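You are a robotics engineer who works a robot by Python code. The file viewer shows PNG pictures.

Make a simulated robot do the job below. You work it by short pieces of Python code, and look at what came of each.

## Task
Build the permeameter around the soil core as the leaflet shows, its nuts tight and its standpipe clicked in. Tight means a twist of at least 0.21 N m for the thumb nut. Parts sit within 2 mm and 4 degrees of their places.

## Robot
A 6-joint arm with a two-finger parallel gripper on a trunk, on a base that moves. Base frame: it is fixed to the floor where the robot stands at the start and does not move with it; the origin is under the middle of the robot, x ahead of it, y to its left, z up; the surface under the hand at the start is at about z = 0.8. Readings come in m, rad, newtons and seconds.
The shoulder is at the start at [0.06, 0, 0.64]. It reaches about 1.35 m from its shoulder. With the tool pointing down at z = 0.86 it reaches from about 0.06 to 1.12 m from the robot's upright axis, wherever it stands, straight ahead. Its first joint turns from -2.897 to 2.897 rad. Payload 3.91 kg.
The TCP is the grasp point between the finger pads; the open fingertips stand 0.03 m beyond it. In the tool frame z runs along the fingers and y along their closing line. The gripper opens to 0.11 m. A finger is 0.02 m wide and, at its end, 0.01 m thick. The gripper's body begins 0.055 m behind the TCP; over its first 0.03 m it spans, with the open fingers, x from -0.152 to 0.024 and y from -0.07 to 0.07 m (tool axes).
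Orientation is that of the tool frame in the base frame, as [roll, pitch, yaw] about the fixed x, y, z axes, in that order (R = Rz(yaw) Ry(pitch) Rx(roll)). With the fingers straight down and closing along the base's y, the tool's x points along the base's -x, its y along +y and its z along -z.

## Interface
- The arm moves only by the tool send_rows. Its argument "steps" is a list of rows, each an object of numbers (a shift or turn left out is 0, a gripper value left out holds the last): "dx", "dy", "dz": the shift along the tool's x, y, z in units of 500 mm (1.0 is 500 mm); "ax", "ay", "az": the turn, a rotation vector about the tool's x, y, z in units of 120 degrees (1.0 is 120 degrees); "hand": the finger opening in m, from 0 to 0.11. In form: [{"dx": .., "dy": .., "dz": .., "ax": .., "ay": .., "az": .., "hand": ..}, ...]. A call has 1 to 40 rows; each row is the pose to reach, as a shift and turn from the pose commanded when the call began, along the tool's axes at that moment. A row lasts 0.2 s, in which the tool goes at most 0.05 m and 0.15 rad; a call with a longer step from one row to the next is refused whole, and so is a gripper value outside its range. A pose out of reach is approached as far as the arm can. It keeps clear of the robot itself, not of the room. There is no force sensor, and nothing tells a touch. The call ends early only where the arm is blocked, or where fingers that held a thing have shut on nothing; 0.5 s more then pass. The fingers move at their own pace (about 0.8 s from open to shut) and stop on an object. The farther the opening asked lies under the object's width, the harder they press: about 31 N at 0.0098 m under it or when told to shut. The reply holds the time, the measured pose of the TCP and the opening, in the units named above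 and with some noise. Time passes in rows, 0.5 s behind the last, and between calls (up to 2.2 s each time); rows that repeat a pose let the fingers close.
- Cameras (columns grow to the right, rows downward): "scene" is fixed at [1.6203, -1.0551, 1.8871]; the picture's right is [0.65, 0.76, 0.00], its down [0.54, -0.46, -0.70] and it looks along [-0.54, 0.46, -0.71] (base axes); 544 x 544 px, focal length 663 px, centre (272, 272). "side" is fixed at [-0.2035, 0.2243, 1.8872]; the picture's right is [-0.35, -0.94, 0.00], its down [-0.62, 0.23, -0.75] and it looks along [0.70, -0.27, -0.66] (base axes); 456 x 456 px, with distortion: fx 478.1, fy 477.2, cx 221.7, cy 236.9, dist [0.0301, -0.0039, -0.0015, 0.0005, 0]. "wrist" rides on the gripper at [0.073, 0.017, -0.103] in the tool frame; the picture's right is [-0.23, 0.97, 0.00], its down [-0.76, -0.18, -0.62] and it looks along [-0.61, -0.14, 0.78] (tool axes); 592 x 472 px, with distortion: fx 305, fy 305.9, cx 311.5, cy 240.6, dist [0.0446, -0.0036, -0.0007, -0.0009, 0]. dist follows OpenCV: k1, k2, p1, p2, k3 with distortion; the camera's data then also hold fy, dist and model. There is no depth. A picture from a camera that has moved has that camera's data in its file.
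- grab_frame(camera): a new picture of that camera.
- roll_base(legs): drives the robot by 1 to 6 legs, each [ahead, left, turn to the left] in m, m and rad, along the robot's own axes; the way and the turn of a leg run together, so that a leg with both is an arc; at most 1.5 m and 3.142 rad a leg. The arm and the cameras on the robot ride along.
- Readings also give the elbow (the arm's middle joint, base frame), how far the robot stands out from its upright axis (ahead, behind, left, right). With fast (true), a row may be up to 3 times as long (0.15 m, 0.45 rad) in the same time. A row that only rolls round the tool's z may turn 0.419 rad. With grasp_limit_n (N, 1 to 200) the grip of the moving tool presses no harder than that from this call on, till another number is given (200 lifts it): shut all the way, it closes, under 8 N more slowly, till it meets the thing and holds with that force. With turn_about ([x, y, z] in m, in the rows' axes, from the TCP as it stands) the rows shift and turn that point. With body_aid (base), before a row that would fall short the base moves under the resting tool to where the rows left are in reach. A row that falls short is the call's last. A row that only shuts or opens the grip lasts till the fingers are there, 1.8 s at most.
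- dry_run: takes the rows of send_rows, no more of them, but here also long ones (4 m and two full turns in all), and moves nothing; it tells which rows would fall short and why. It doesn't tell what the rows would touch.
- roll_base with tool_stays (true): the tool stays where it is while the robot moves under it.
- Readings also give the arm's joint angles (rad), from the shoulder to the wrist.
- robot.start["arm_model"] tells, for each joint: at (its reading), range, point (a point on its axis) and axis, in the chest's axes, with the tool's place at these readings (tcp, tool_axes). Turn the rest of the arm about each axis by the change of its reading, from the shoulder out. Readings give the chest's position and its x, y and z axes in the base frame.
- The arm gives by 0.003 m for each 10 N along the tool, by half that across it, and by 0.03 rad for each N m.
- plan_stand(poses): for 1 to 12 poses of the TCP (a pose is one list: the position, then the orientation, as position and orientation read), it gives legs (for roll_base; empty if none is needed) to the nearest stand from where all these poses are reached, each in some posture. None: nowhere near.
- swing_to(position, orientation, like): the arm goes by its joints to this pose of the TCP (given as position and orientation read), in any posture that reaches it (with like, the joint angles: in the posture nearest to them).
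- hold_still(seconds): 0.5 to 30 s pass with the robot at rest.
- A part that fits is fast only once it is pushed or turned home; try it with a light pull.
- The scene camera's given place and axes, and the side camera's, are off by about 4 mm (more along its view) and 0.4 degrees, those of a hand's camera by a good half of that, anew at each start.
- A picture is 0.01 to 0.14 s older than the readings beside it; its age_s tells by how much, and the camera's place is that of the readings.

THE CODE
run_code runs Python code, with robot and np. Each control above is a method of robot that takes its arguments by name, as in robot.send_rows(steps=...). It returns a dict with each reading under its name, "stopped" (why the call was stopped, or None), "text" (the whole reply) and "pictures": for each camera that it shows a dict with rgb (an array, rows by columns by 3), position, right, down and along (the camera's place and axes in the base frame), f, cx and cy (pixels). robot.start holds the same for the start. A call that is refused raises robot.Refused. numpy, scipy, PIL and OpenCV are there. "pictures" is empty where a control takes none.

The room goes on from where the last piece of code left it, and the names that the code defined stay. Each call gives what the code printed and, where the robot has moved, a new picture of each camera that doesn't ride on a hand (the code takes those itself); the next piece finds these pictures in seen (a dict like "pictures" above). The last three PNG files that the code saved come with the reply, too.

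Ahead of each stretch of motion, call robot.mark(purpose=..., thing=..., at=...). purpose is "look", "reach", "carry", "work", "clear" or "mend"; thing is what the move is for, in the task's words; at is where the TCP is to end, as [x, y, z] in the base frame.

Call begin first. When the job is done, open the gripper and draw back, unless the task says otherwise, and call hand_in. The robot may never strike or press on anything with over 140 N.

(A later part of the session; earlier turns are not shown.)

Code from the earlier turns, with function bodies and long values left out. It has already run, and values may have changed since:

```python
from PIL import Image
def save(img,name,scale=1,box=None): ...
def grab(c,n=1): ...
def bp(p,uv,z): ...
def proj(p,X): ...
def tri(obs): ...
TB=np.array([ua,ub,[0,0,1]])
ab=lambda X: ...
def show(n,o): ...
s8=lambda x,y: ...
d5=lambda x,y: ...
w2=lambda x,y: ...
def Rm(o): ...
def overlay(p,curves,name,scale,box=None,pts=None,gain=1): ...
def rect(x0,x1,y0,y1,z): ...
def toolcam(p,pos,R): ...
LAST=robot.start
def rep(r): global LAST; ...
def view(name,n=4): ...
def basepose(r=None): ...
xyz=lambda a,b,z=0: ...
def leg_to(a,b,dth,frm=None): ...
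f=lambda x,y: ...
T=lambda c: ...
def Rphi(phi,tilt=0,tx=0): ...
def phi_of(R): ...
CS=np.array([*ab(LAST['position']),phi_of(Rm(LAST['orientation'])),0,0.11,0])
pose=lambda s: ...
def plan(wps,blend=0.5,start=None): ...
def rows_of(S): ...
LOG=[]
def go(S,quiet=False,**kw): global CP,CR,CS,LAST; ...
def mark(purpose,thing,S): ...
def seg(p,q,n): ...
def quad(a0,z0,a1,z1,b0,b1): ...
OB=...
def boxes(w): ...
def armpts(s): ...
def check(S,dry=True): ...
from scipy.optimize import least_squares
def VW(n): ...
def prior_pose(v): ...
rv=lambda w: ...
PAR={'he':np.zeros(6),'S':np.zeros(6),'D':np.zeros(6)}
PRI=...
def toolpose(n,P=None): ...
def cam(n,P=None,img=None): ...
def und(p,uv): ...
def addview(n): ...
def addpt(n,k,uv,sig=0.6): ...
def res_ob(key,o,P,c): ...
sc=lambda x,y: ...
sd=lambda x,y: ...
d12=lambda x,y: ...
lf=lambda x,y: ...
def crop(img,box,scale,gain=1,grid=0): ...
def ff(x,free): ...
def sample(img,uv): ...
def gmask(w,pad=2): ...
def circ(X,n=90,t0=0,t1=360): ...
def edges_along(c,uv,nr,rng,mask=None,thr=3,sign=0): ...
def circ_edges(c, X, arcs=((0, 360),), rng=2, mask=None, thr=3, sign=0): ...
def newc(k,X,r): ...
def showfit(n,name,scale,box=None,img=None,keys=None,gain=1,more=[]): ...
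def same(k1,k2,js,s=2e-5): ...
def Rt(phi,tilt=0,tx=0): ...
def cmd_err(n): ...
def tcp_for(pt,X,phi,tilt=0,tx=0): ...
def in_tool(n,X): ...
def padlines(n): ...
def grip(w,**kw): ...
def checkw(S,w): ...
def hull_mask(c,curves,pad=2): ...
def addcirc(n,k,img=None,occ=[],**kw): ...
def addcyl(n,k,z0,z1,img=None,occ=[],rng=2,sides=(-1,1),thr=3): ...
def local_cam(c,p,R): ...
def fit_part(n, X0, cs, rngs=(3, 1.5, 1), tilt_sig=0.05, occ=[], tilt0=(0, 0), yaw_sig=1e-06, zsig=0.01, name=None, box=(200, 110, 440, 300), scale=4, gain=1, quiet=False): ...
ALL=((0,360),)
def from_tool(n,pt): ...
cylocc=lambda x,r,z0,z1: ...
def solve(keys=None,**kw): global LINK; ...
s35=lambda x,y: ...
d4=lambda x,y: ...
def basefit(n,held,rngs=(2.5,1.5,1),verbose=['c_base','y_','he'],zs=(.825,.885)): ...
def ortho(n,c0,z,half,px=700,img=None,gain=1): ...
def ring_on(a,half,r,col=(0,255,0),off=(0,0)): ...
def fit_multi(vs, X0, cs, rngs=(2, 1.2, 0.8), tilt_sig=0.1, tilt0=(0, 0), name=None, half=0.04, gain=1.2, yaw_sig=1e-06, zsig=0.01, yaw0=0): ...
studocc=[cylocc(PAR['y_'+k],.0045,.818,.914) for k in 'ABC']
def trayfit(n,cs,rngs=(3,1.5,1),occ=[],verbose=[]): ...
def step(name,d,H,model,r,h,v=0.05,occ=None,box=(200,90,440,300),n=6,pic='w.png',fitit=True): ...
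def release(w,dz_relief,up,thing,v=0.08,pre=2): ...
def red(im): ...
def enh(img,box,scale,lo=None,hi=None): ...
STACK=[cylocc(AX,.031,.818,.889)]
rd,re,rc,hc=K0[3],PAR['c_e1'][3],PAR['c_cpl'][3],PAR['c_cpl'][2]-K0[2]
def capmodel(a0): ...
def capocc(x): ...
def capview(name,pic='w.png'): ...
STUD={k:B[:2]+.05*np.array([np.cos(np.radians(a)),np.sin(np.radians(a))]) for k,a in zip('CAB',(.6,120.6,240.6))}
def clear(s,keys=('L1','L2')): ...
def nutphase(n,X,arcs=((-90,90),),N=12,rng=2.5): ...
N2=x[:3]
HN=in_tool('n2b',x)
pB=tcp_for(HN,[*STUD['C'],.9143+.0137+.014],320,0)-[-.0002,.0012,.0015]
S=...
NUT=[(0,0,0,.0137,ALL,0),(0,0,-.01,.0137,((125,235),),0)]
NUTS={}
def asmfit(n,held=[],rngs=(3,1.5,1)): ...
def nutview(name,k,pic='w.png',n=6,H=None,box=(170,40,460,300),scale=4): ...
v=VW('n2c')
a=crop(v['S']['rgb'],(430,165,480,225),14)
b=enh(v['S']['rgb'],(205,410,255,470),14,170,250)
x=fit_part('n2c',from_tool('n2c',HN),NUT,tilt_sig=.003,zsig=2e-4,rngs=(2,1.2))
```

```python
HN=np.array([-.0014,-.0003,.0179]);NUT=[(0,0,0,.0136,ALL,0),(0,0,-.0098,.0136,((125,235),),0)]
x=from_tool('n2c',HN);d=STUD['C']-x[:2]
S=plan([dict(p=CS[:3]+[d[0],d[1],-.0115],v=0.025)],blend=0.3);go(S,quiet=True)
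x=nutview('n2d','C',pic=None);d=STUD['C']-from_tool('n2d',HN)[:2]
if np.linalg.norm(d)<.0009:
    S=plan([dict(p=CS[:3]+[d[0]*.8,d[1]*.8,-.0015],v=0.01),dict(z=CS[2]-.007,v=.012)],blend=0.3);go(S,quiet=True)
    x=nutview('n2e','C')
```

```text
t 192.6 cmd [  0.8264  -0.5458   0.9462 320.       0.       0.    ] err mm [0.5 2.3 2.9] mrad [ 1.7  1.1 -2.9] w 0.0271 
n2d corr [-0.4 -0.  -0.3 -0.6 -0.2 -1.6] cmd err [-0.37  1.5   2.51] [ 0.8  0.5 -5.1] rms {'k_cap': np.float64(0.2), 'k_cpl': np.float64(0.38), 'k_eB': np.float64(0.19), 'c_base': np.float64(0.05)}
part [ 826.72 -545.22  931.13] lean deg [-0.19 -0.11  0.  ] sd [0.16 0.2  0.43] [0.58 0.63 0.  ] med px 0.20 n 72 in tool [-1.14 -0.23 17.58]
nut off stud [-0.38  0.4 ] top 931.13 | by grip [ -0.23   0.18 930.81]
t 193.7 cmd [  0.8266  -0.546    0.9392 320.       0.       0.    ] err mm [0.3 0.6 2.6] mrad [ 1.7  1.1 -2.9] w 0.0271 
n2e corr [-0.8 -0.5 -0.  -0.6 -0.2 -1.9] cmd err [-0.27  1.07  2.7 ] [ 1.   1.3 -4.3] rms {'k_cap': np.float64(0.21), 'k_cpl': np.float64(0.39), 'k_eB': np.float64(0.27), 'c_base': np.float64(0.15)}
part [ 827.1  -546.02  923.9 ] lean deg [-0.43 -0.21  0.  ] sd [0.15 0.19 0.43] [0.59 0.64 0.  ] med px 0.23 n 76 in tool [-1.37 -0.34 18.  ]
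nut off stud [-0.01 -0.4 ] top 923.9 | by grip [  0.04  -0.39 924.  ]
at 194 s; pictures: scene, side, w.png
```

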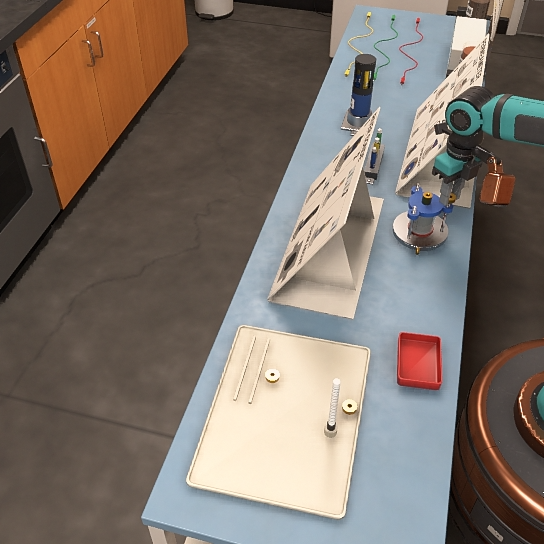

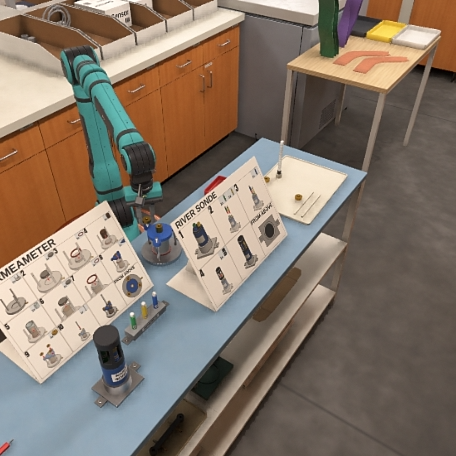

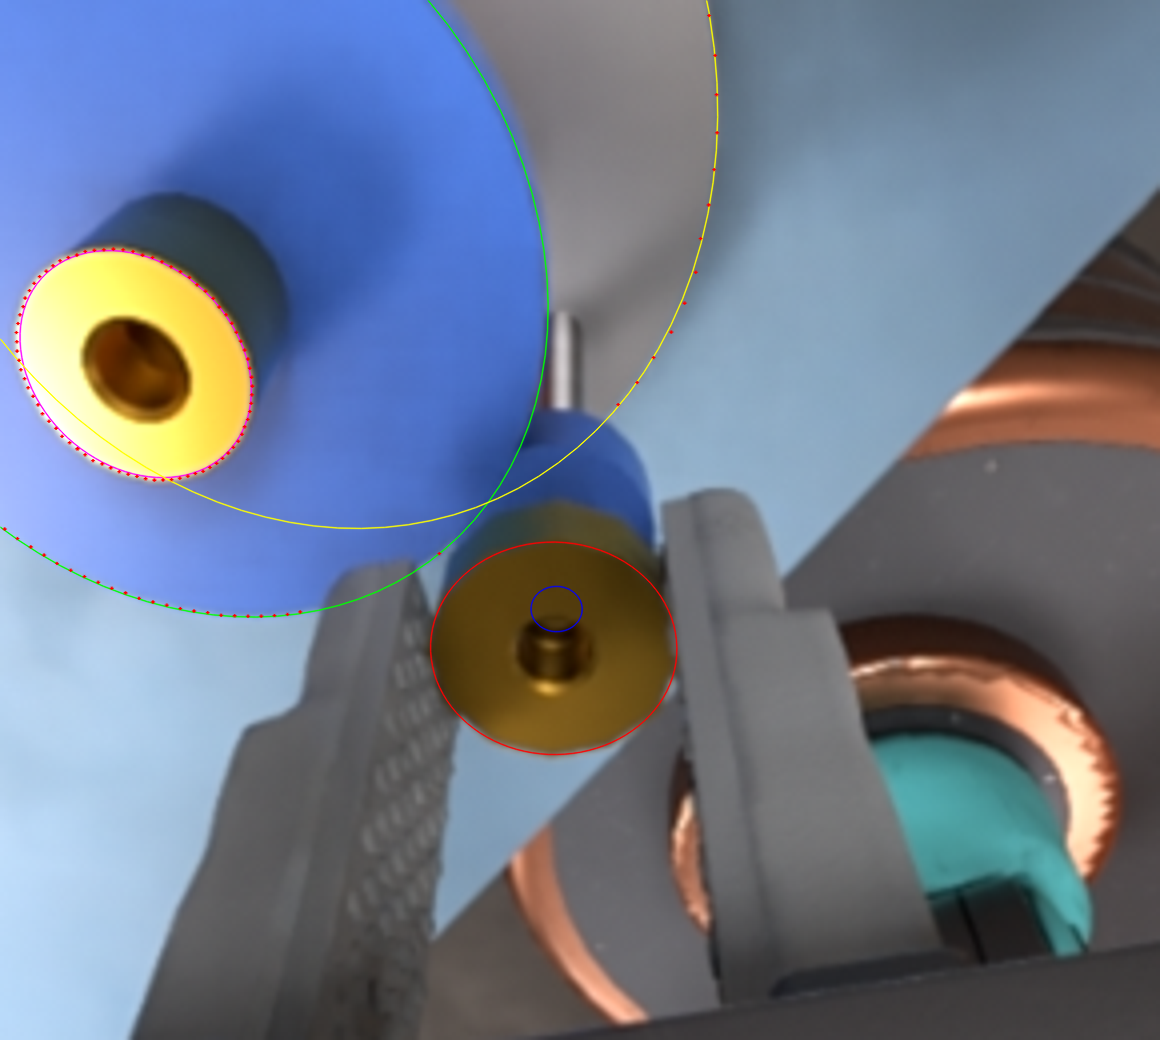

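```python
for i in range(4):
    S=plan([dict(p=CS[:3]+[0,.0002*(i==0),-.0035],v=.014)],blend=0.15);go(S,quiet=True)
    if LOG[-1]['e'][2]>3.8:break
x=nutview('n2f','C')
```

```text
t 194.8 cmd [  0.8266  -0.5458   0.9357 320.       0.       0.    ] err mm [1.2 1.7 0.5] mrad [ 0.5 -0.4 -2.9] w 0.0271 
t 195.6 cmd [  0.8266  -0.5458   0.9322 320.       0.       0.    ] err mm [0.4 2.6 1.5] mrad [ 1.7  1.1 -2.9] w 0.0271 
t 196.2 cmd [  0.8266  -0.5458   0.9287 320.       0.       0.    ] err mm [0.4 2.6 5. ] mrad [ 1.7  1.1 -2.9] w 0.0271 
n2f corr [-1.  -0.7  0.2 -0.7  0.3 -2.1] cmd err [-0.28  1.21  5.33] [ 0.1  1.2 -5.6] rms {'k_cap': np.float64(0.21), 'k_cpl': np.float64(0.39), 'k_eB': np.float64(0.34), 'c_base': np.float64(0.1)}
part [ 827.22 -545.59  916.14] lean deg [-0.37 -0.29  0.  ] sd [0.15 0.19 0.43] [0.57 0.63 0.  ] med px 0.21 n 74 in tool [-1.4  -0.18 17.89]
nut off stud [0.11 0.03] top 916.14 | by grip [  0.03  -0.06 916.13]
at 196 s; pictures: scene, side, w.png
```

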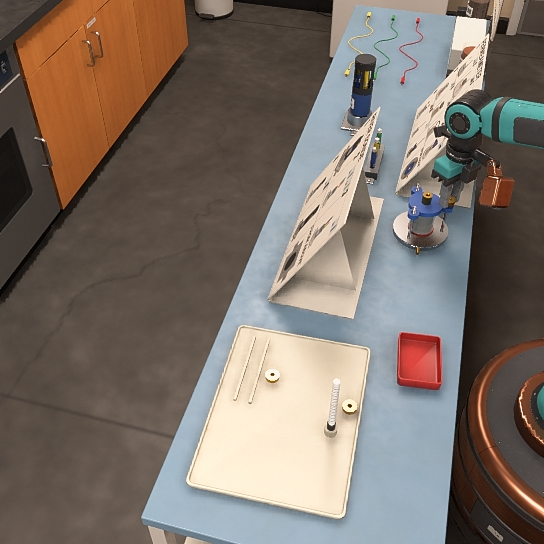

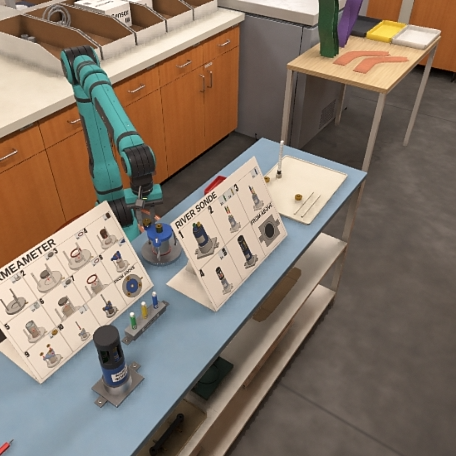

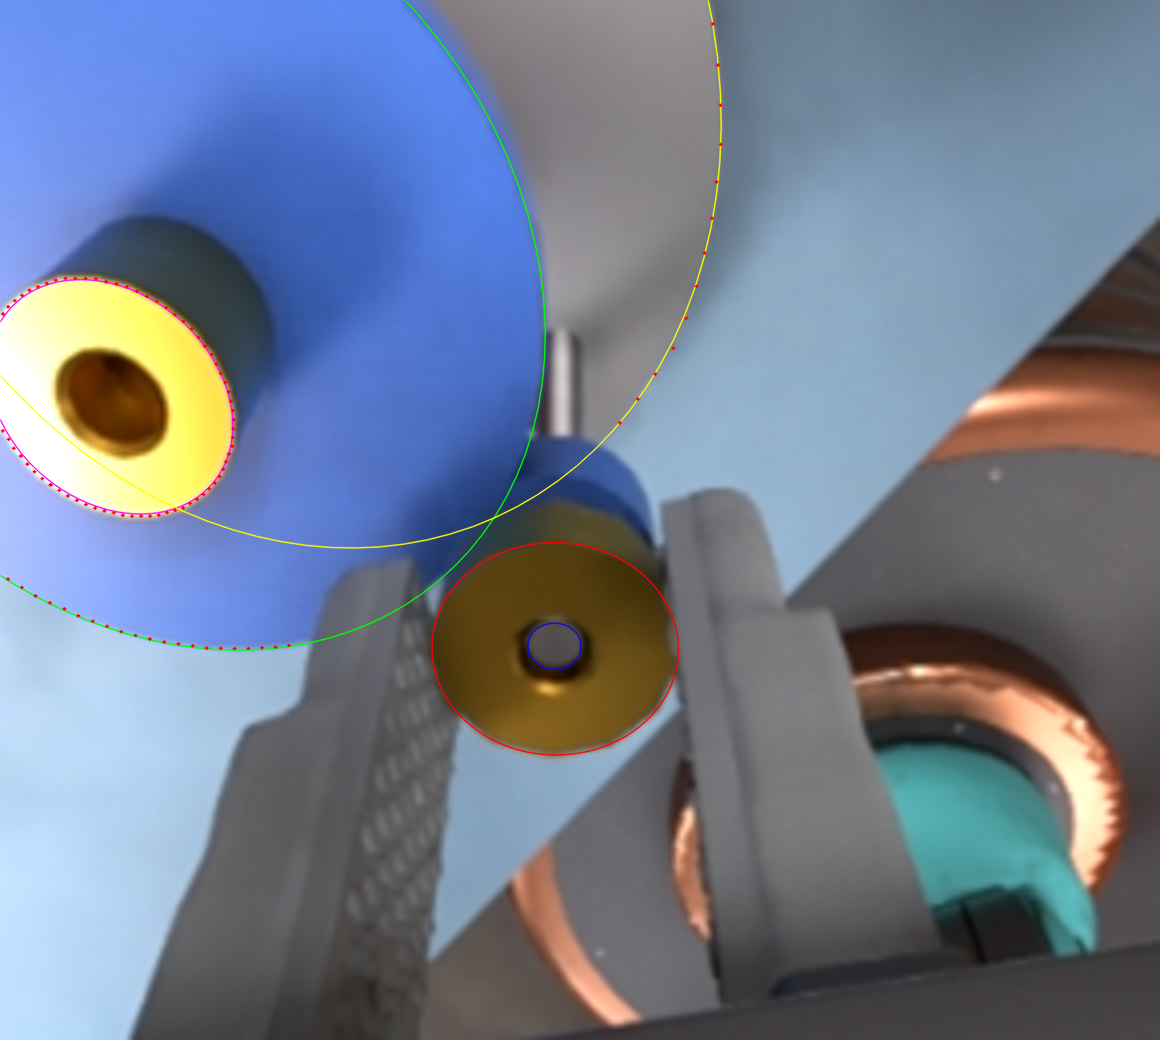

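```python
OFF=np.array([-.0002,.0012])   # arm's steady offset from its aim here
def about(k,H,phi): return STUD[k]-OFF-(Rt(phi)@np.array([H[0],H[1],0]))[:2]
def turn_slow(k,H,phi1,z1,w=40,z0=None):
    S=plan([dict(phi=phi1,z=z1,w=w)],blend=0.3)
    if z0 is not None:S[:,2]=np.linspace(z0,z1,len(S))
    for s in S:s[:2]=about(k,H,s[3])
    return S
OBs=OB.pop('studs');OBk=OB.pop('stack')
robot.mark(purpose='work',thing='first thumb nut',at=xyz(*STUD['C'],0.93).tolist())
S=turn_slow('C',HN,230,.930,z0=.9303);checkw(S,.027);go(S)
x=nutview('n2g','C');print(nutphase('n2g',x,arcs=ALL,rng=1.5))
```

```text
13 rows {'L2': (0.073, 'cop', 12), 'L1': (0.016, 'cam', 4), 'pipe': (0.456, 'cop', 10)} maxL 0.666 j6 [-165.  -78.] every row is in reach
t 199.2 cmd [  0.8284  -0.5459   0.93   230.       0.       0.    ] err mm [-0.9  1.6  4.3] mrad [1.  1.2 3.9] w 0.0271 [0.625, -0.246, 0.0, 2.059, 0.002, 1.325, -1.367]
n2g corr [ 0.8 -0.5 -0.  -0.8 -0.1 -0.3] cmd err [-0.48  1.32  3.98] [0.4 1.3 3.5] rms {'k_cap': np.float64(0.11), 'k_eA': np.float64(0.1), 'c_base': np.float64(0.1)}
part [ 827.05 -545.43  916.42] lean deg [-0.72  0.29 -0.  ] sd [0.19 0.15 0.43] [0.64 0.58 0.  ] med px 0.21 n 74 in tool [-1.19 -0.15 17.56]
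nut off stud [-0.06  0.19] top 916.42 | by grip [ -0.3    0.13 916.08]
[(12, np.float64(0.19), 20.0, np.float64(0.091))]
at 199 s; pictures: scene, side, w.png
```

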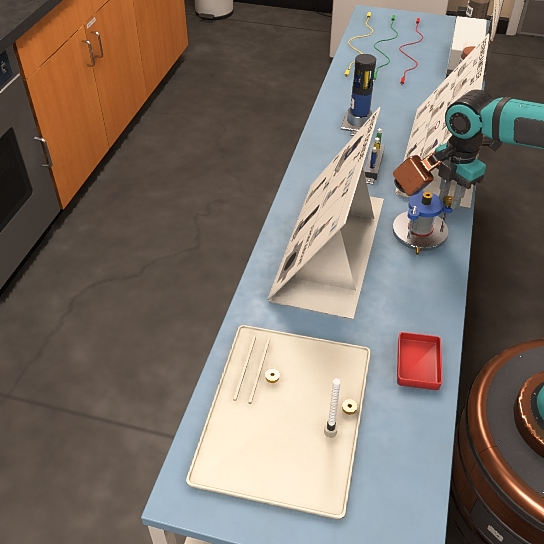

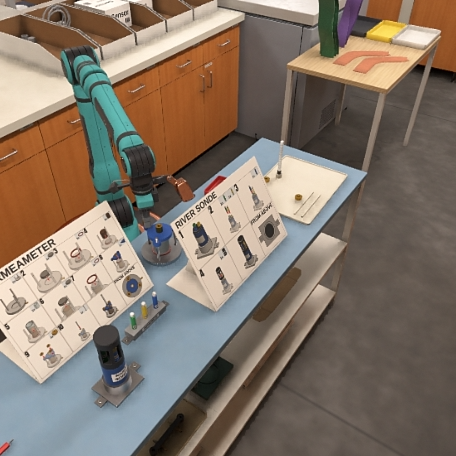

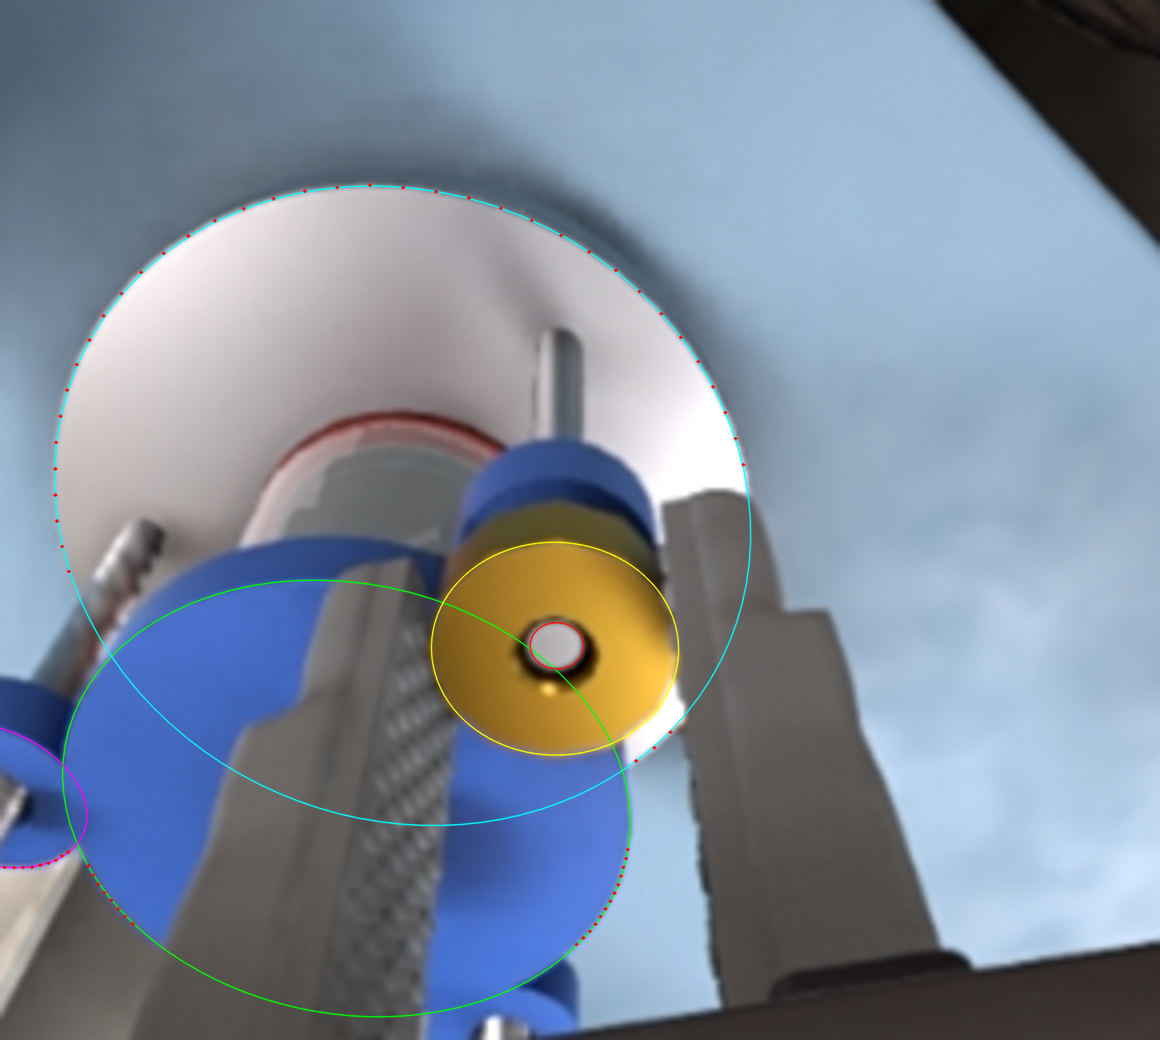

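```python
S=turn_slow('C',HN,140,.9295);checkw(S,.027);go(S)
x=nutview('n2h','C');print(nutphase('n2h',x,arcs=ALL,rng=1.5))
```

```text
13 rows {'L2': (0.044, 'cop', 4), 'L1': (0.038, 'cop', 12), 'pipe': (0.461, 'cop', 0)} maxL 0.664 j6 [-75.  12.] every row is in reach
t 202.3 cmd [  0.8282  -0.548    0.9295 140.       0.       0.    ] err mm [0.  2.4 3.3] mrad [5.3 0.8 4.7] w 0.0271 [0.62, -0.248, 0.0, 2.061, -0.003, 1.321, 0.209]
n2h corr [-0.4 -1.4  0.8 -0.3  0.2  0.3] cmd err [-0.46  1.6   4.07] [5.1 1.4 5. ] rms {'k_cap': np.float64(0.19), 'k_eB': np.float64(0.09), 'c_base': np.float64(0.19), 'k_cpl': np.float64(0.11)}
part [ 827.19 -545.72  917.12] lean deg [ 0.51  0.31 -0.  ] sd [0.16 0.19 0.43] [0.58 0.63 0.  ] med px 0.23 n 76 in tool [-0.74 -0.1  16.45]
nut off stud [ 0.09 -0.09] top 917.12 | by grip [ -0.29   0.49 915.67]
[(12, np.float64(0.199), 20.7, np.float64(0.077))]
at 202 s; pictures: scene, side, w.png
```

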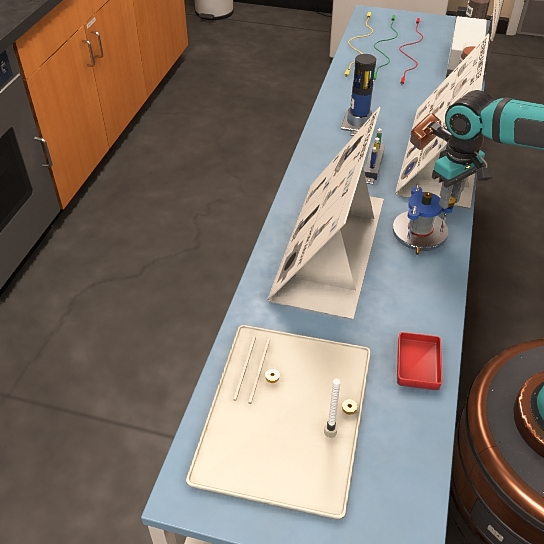

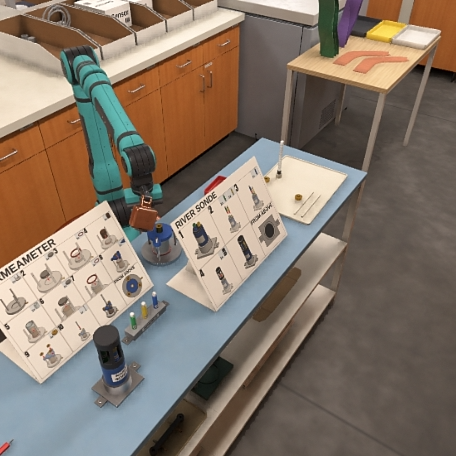

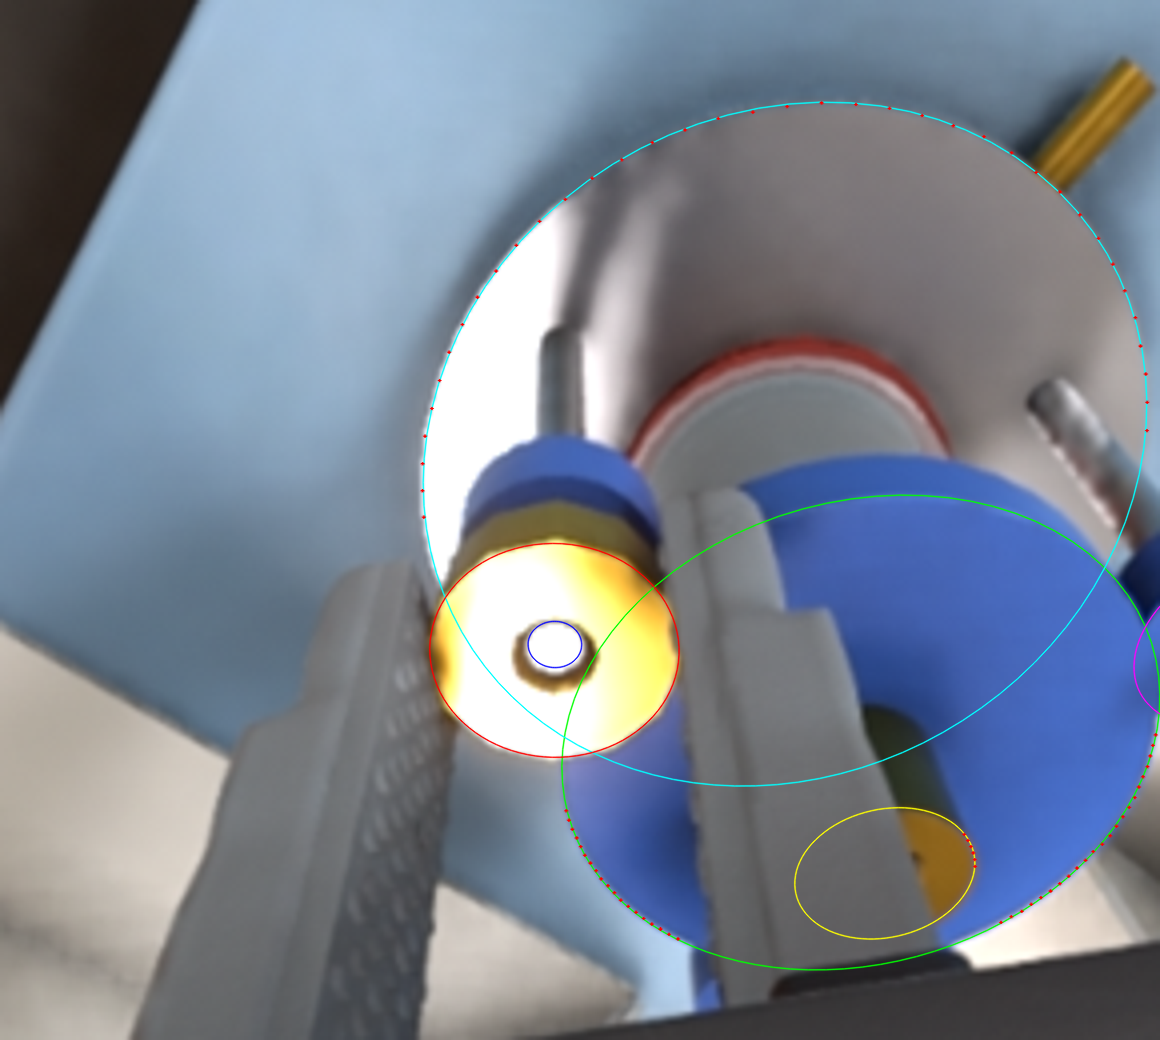

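```python
OFF=np.array([-.0004,.0014])
def ease(a,b,mx):
    n=int(np.ceil(abs(b-a)/mx))+1
    w=np.ones(n);w[0]=w[-1]=0.5
    return a+(b-a)*np.cumsum(w)/w.sum()
def rewind(k,phi0,zopen,w=.036):
    s=CS.copy();S=[]
    s[2]=zopen;S.append(s.copy());s[5]=w;S.append(s.copy())
    c=STUD[k]-OFF
    if np.linalg.norm(c-s[:2])>1e-5: s[:2]=c;s[3]+=6;S.append(s.copy())
    for ph in ease(s[3],phi0,23): s[3]=ph;S.append(s.copy())
    return np.array(S)
def stroke(phi1,zpress,mx=18,start=None):
    s=(CS if start is None else start).copy();S=[]
    if s[5]>0: s[5]=0;S.append(s.copy())
    if abs(s[2]-zpress)>1e-6: s[2]=zpress;s[3]-=min(4,abs(s[3]-phi1)/2);S.append(s.copy())
    for ph in ease(s[3],phi1,mx): s[3]=ph;S.append(s.copy())
    return np.array(S)
def nutz(name,k,z0=.915,pic=None,n=6):
    v=view(name,n);NUTS[k]=z0;asmfit(name)
    # the nut's axis is the rod's: only its height is free
    c=cam(name);X=np.r_[STUD[k],z0,.0136,0];m=gmask(v['width'])
    for rng in(3.5,2,1.2):
        uv=circ_edges(c,X,rng=rng,mask=m);o=dict(t='circ',n=und(c,uv),sig=1)
        s=least_squares(lambda p:res_ob((0,'k'),o,{'k':np.r_[STUD[k],p[0],p[1],0]},c),X[2:4],x_scale=1e-3,loss='cauchy',f_scale=.5);X[2:4]=s.x
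    print('  nut top %.2f r %.2f'%(X[2]*1000,X[3]*1000),'tcp z %.2f'%(toolpose(name)[0][2]*1000),'flats',nutphase(name,X,arcs=ALL,rng=1.5),'hand phi %.2f'%(phi_of(TB.T@toolpose(name)[1])))
    NUTS[k]=X[2]
    if pic:showfit(name,pic,5,(220,110,400,270),gain=1.2,more=[circ(X),circ([*STUD[k],.9143,.003])])
    return X[2]
go(rewind('C',320,.932));nutz('n2i','C',.916)
go(stroke(140,.929));nutz('n2j','C',.9155,pic='w.png')
```

```text
t 205.4 cmd [  0.8275  -0.547    0.932  320.       0.       0.036 ] err mm [1.1 1.3 0.8] mrad [-2.6  0.9  1.1] w 0.0363 [0.623, -0.246, 0.0, 2.059, 0.002, 1.326, -2.934]
n2i corr [-0.9 -0.2  0.2  0.   0.2 -2.2] cmd err [0.11 1.42 1.25] [-3.   0.  -0.8] rms {'k_cap': np.float64(0.2), 'k_cpl': np.float64(0.4), 'k_eB': np.float64(0.28), 'c_base': np.float64(0.1)}
  nut top 915.56 r 13.68 tcp z 933.25 flats [(12, np.float64(0.19), 20.2, np.float64(0.077))] hand phi 319.95
t 209.1 cmd [  0.8275  -0.547    0.929  140.       0.       0.    ] err mm [0.2 2.2 3.3] mrad [ 3.3 -0.1  5.7] w 0.0271 [0.621, -0.244, 0.0, 2.059, -0.002, 1.323, 0.208]
n2j corr [-0.5 -0.9  1.1 -1.   0.6 -0.2] cmd err [-0.75  1.56  3.7 ] [1.8 0.9 5.3] rms {'k_cap': np.float64(0.11), 'k_cpl': np.float64(0.11), 'k_eB': np.float64(0.1), 'c_base': np.float64(0.19)}
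  nut top 916.17 r 13.74 tcp z 932.70 flats [(12, np.float64(0.154), 19.6, np.float64(0.102))] hand phi 140.30
at 209 s; pictures: scene, side, w.png
```

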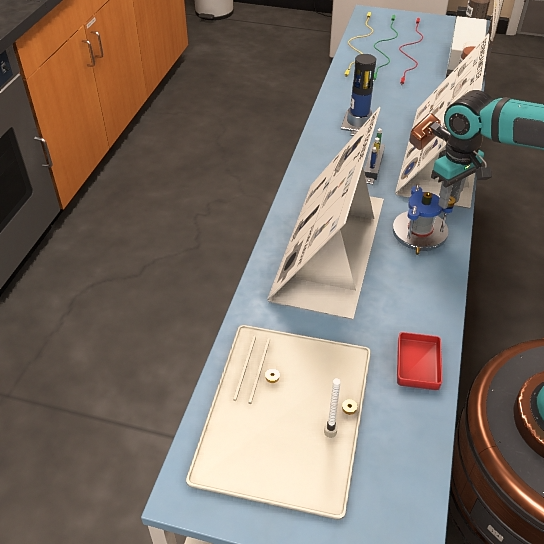

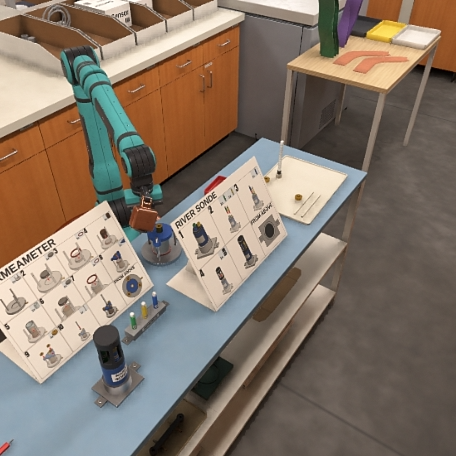

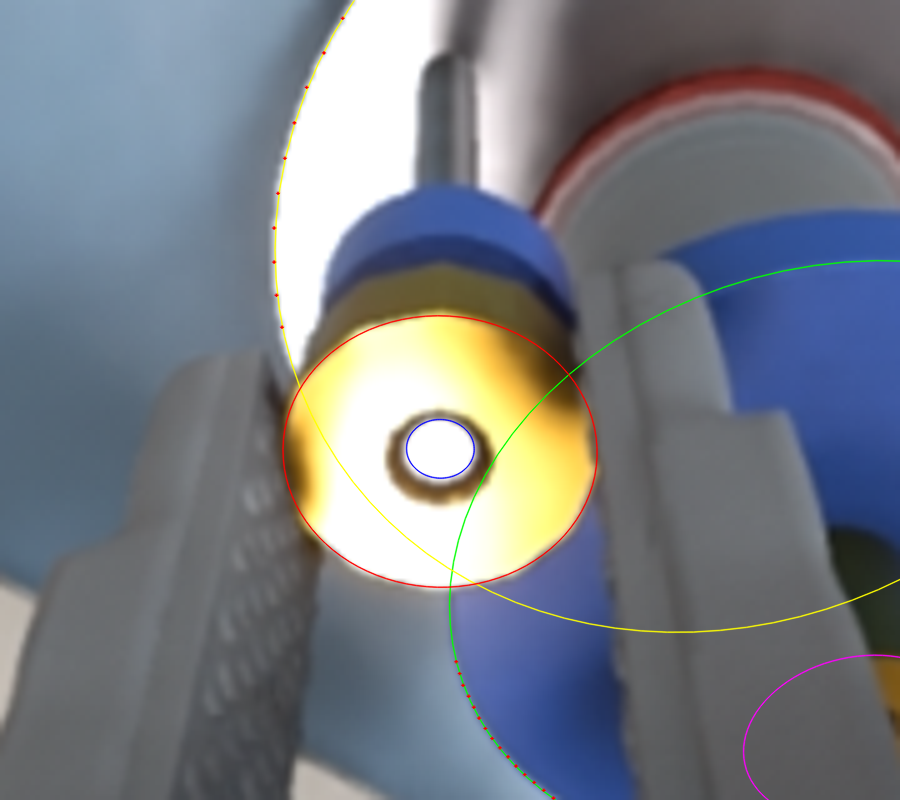

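```python
def nz(name,k,z0=.915):
    c=cam(name);X=np.r_[STUD[k],z0,.0136,0];m=gmask(VW(name)['width'])
    for rng in(3.5,2,1.2):
        uv=circ_edges(c,X,rng=rng,mask=m);o=dict(t='circ',n=und(c,uv),sig=1)
        s=least_squares(lambda p:res_ob((0,'k'),o,{'k':np.r_[STUD[k],p[0],p[1],0]},c),X[2:4],x_scale=1e-3,loss='cauchy',f_scale=.5);X[2:4]=s.x
    return np.round(X[2:4]*1000,2)
for n in['n2f','n2g','n2h','n2i','n2j']:print(n,nz(n,'C'),toolpose(n)[0][2],prior_pose(VW(n))[0][2])
Image.fromarray(np.vstack([np.hstack([crop(VW(n)['img']['rgb'],(268,140,348,235),6.5,g) for n in ns]) for ns,g in((('n2f','n2i'),1.7),(('n2h','n2j'),1))])).save('w.png')
Sx=grab('scene',10);save(Sx['rgb'],'c.png',14,(400,175,470,245))
```

```text
n2f [916.23  13.66] 0.9340338856691048 0.9337960686002156
n2g [916.33  13.7 ] 0.9339770249929673 0.9340205581487079
n2h [916.93  13.71] 0.9335655864008074 0.9327568027979894
n2i [915.56  13.68] 0.9332547534086397 0.9330925365661025
n2j [916.18  13.74] 0.9326965207017687 0.9315848553101458
at 209 s; pictures: w.png, c.png
```

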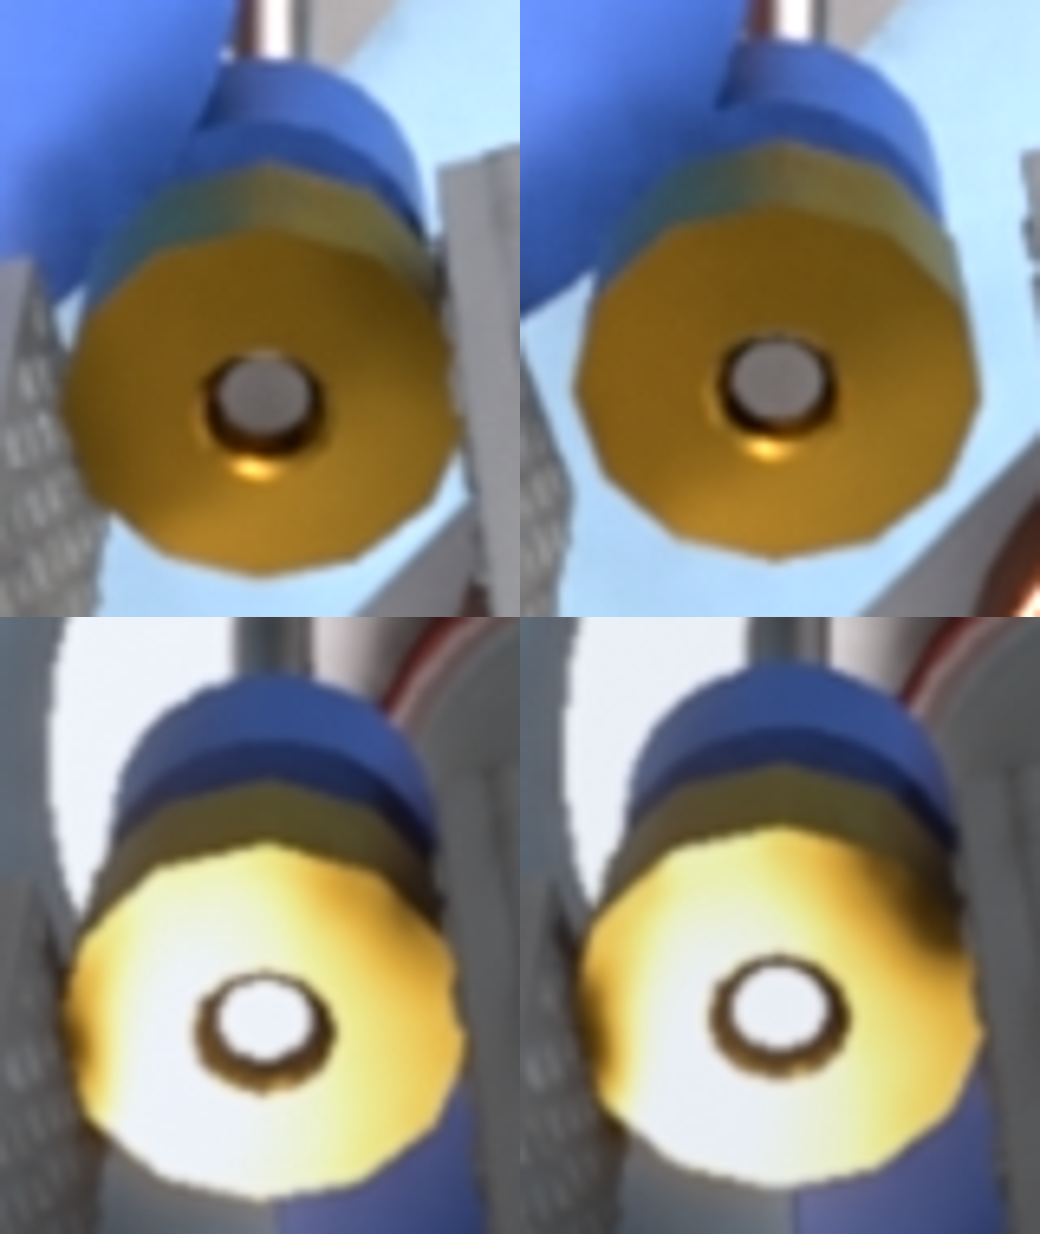

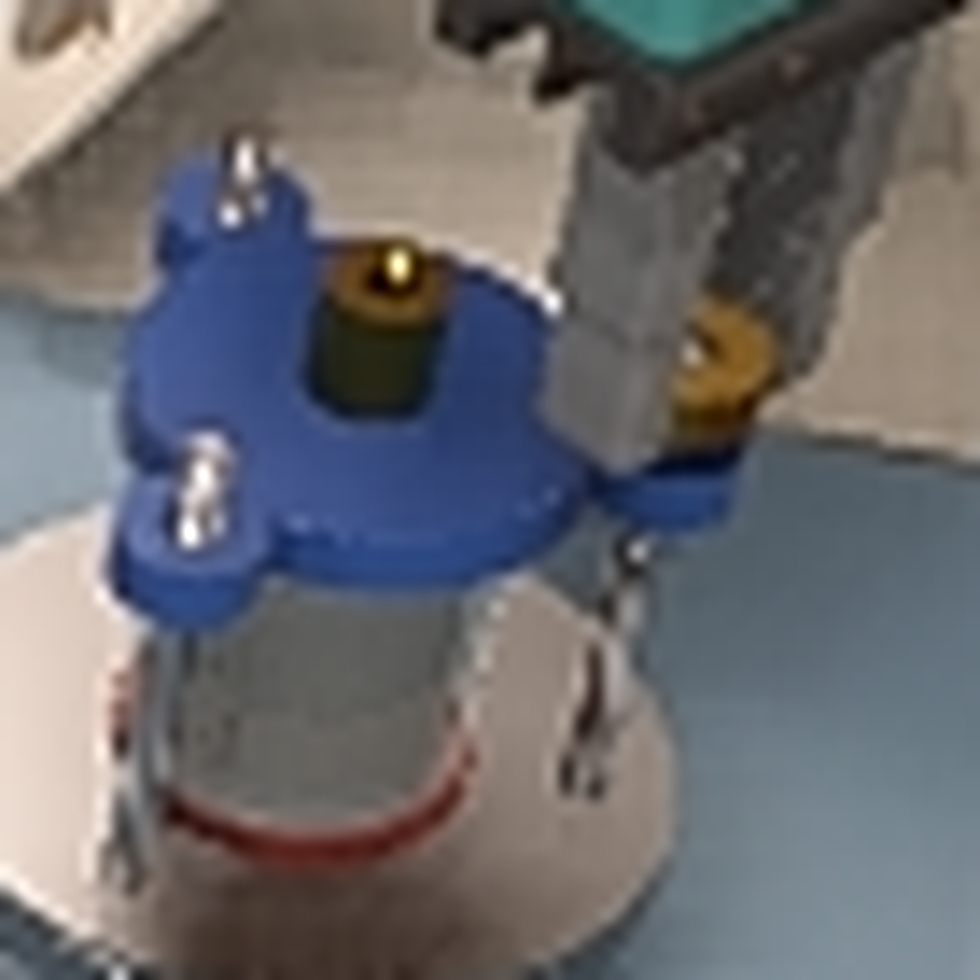

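```python
CNT=[0]
def yawerr(name): return cmd_err(name)[1][2]
def cycle(k,p0,p1,zo,zp,F=14,pic=None):
    CNT[0]+=1;nm='t%d'%CNT[0]
    S=rewind(k,p0,zo);S=np.r_[S,S[-1:]];S=np.r_[S,stroke(p1,zp,start=S[-1])];go(S,quiet=True,grasp_limit_n=F)
    z=nutz(nm,k,NUTS[k]-.0005,pic=pic,n=5);ph=nutphase(nm,np.r_[STUD[k],z],arcs=ALL,rng=1.5)[0][2]
    slip=(ph-p1+15)%30-15
    return z,slip,LOG[-1]['er'][2],LAST['width']
zo=.9313
for i in range(3):
    zprev=NUTS['C'];z,slip,ye,w=cycle('C',320,140,zo,zo-.0015,pic='w.png');zo-=.00065
    print('drop %.2f slip %.1f yaw %.1f'%((zprev-z)*1000,slip,ye))
    if abs(slip)>2.5 or ye>10 or zprev-z<.0003:break
```

```text
t 215.6 cmd [  0.8275  -0.547    0.9298 140.       0.       0.    ] err mm [-0.5  2.1 -0.2] mrad [-5.3 -0.8  1.7] w 0.0274 
t1 corr [-0.3 -0.8  0.7  0.2  0.  -0. ] cmd err [-0.62  1.66  1.85] [-4.1 -0.2  1.2] rms {'k_cap': np.float64(0.2), 'k_cpl': np.float64(0.11), 'k_eB': np.float64(0.11), 'c_base': np.float64(0.11)}
  nut top 915.86 r 13.70 tcp z 931.65 flats [(12, np.float64(0.167), 20.7, np.float64(0.101))] hand phi 140.07
drop 0.31 slip 0.7 yaw 1.7
t 222.2 cmd [  0.8275  -0.547    0.9292 140.       0.       0.    ] err mm [-0.1  1.7  0. ] mrad [-3.3  0.1  3.7] w 0.0274 
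t2 corr [ 0.2 -0.6  1.2  0.3 -0.2  0.1] cmd err [-0.24  1.18  2.09] [-2.1  1.2  2.4] rms {'k_cap': np.float64(0.2), 'k_cpl': np.float64(0.1), 'k_eB': np.float64(0.09), 'c_base': np.float64(0.11)}
  nut top 915.05 r 13.73 tcp z 931.24 flats [(12, np.float64(0.178), 23.0, np.float64(0.083))] hand phi 140.14
drop 0.81 slip 3.0 yaw 3.7
at 222 s; pictures: scene, side, w.png
```

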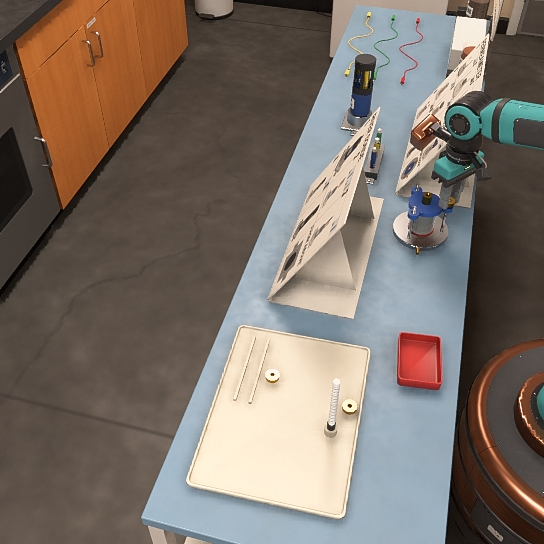

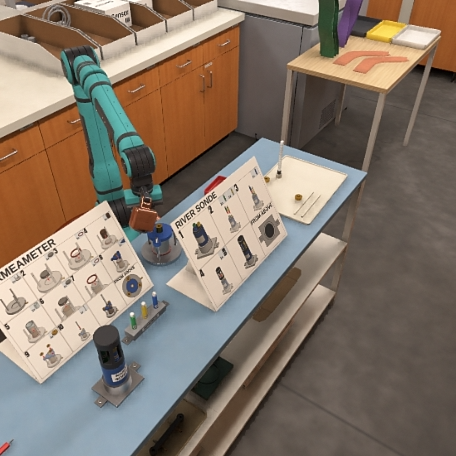

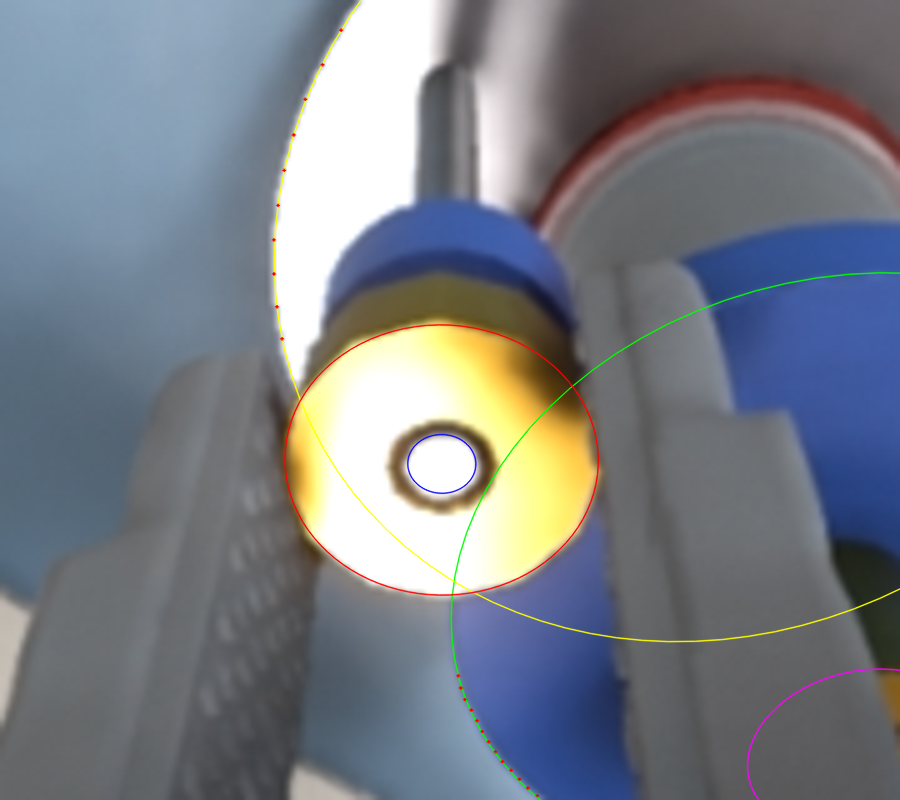

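```python
zo=.9295;p0=322
for i in range(3):
    zprev=NUTS['C'];z,slip,ye,w=cycle('C',p0,140,zo,zo-.0015,pic='w.png');zo-=.00062;p0=320+np.clip(slip,-5,2)
    ye=(ye+yawerr('t%d'%CNT[0]))/2
    print('drop %.2f slip %.1f yaw %.1f'%((zprev-z)*1000,slip,ye))
    if abs(slip)>4.5 or ye>8 or zprev-z<.0002:break
```

```text
t 228.7 cmd [  0.8275  -0.547    0.928  140.       0.       0.    ] err mm [0.2 2.9 1. ] mrad [-4.7  0.   1.7] w 0.0275 
t3 corr [-0.5 -1.4  0.9  0.1  0.1  0.4] cmd err [-0.56  1.5   1.9 ] [-4.3  0.2  2.6] rms {'k_cap': np.float64(0.19), 'k_eB': np.float64(0.09), 'c_base': np.float64(0.1), 'k_cpl': np.float64(0.09)}
  nut top 914.39 r 13.71 tcp z 929.90 flats [(12, np.float64(0.177), 21.5, np.float64(0.079))] hand phi 140.15
drop 0.66 slip 1.5 yaw 2.1
t 235.4 cmd [  0.8275  -0.547    0.9274 140.       0.       0.    ] err mm [0.4 2.8 1.5] mrad [-1.1  7.4  0.7] w 0.0274 
t4 corr [-0.2 -2.   0.5  0.  -0.5  0.6] cmd err [-0.27  1.25  2.36] [-0.8  6.5  0.8] rms {'k_cap': np.float64(0.19), 'k_eB': np.float64(0.02), 'c_base': np.float64(0.11), 'k_cpl': np.float64(0.14)}
  nut top 913.47 r 13.78 tcp z 929.74 flats [(12, np.float64(0.17), 20.2, np.float64(0.066))] hand phi 140.05
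drop 0.92 slip 0.2 yaw 0.8
t 242.1 cmd [  0.8275  -0.547    0.9268 140.       0.       0.    ] err mm [-0.7  2.7  2. ] mrad [ 0.8  1.9 -0.3] w 0.0274 
t5 corr [ 0.3 -2.   0.  -1.  -0.3  0.6] cmd err [-0.51  1.44  2.25] [ 0.6  2.4 -1. ] rms {'k_cap': np.float64(0.14), 'k_eB': np.float64(0.12), 'c_base': np.float64(0.2)}
  nut top 913.15 r 13.72 tcp z 929.01 flats [(12, np.float64(0.17), 20.8, np.float64(0.092))] hand phi 139.94
drop 0.32 slip 0.8 yaw -0.6
at 242 s; pictures: scene, side, w.png
```

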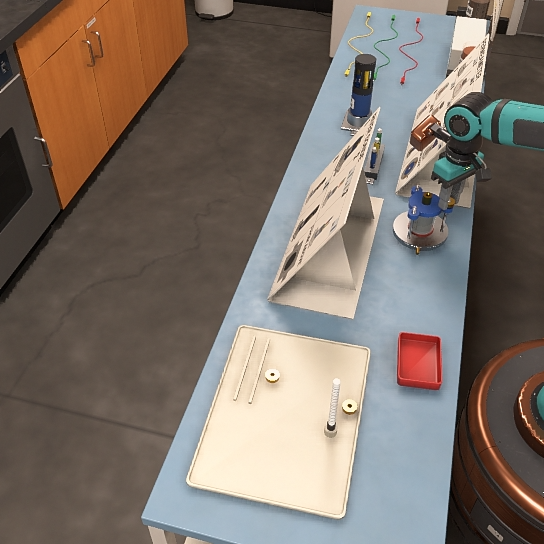

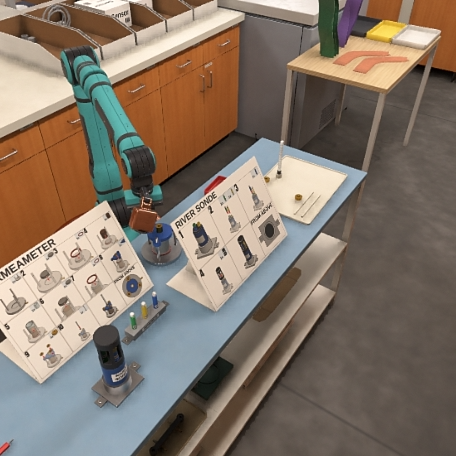

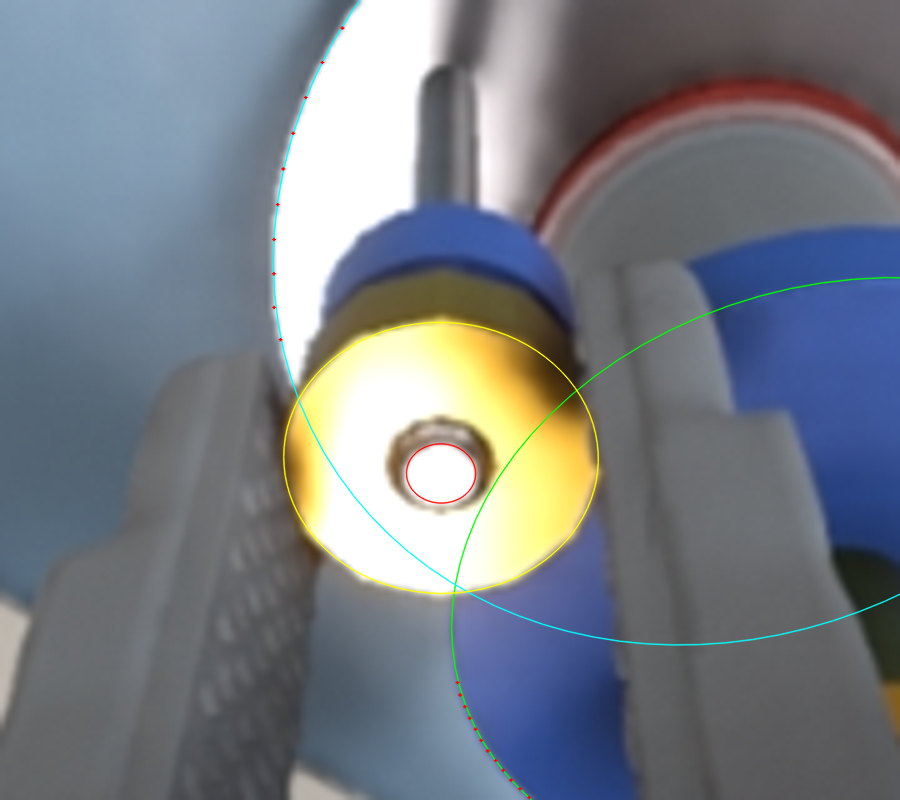

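```python
zo=.9278
zprev=NUTS['C'];z,slip,ye,w=cycle('C',p0,140,zo,zo-.001,pic='w.png');p0=320+np.clip(slip,-5,2)
print('drop %.2f slip %.1f yaw %.1f'%((zprev-z)*1000,slip,ye),LAST['joint angles'])
```

```text
t 248.5 cmd [  0.8275  -0.547    0.9268 140.       0.       0.    ] err mm [0.6 2.2 1.3] mrad [-1.2  1.   2.7] w 0.0274 
t6 corr [-0.3 -1.5 -0.1 -0.1 -0.8  0.1] cmd err [-0.36  1.11  1.49] [-1.1 -0.   3.7] rms {'k_cap': np.float64(0.12), 'k_eB': np.float64(0.1), 'c_base': np.float64(0.18), 'k_cpl': np.float64(0.28)}
  nut top 912.34 r 13.76 tcp z 928.29 flats [(12, np.float64(0.19), 20.8, np.float64(0.074))] hand phi 140.21
drop 0.81 slip 0.8 yaw 2.7 [0.623, -0.244, 0.0, 2.068, 0.003, 1.316, 0.206]
at 248 s; pictures: scene, side, w.png
```

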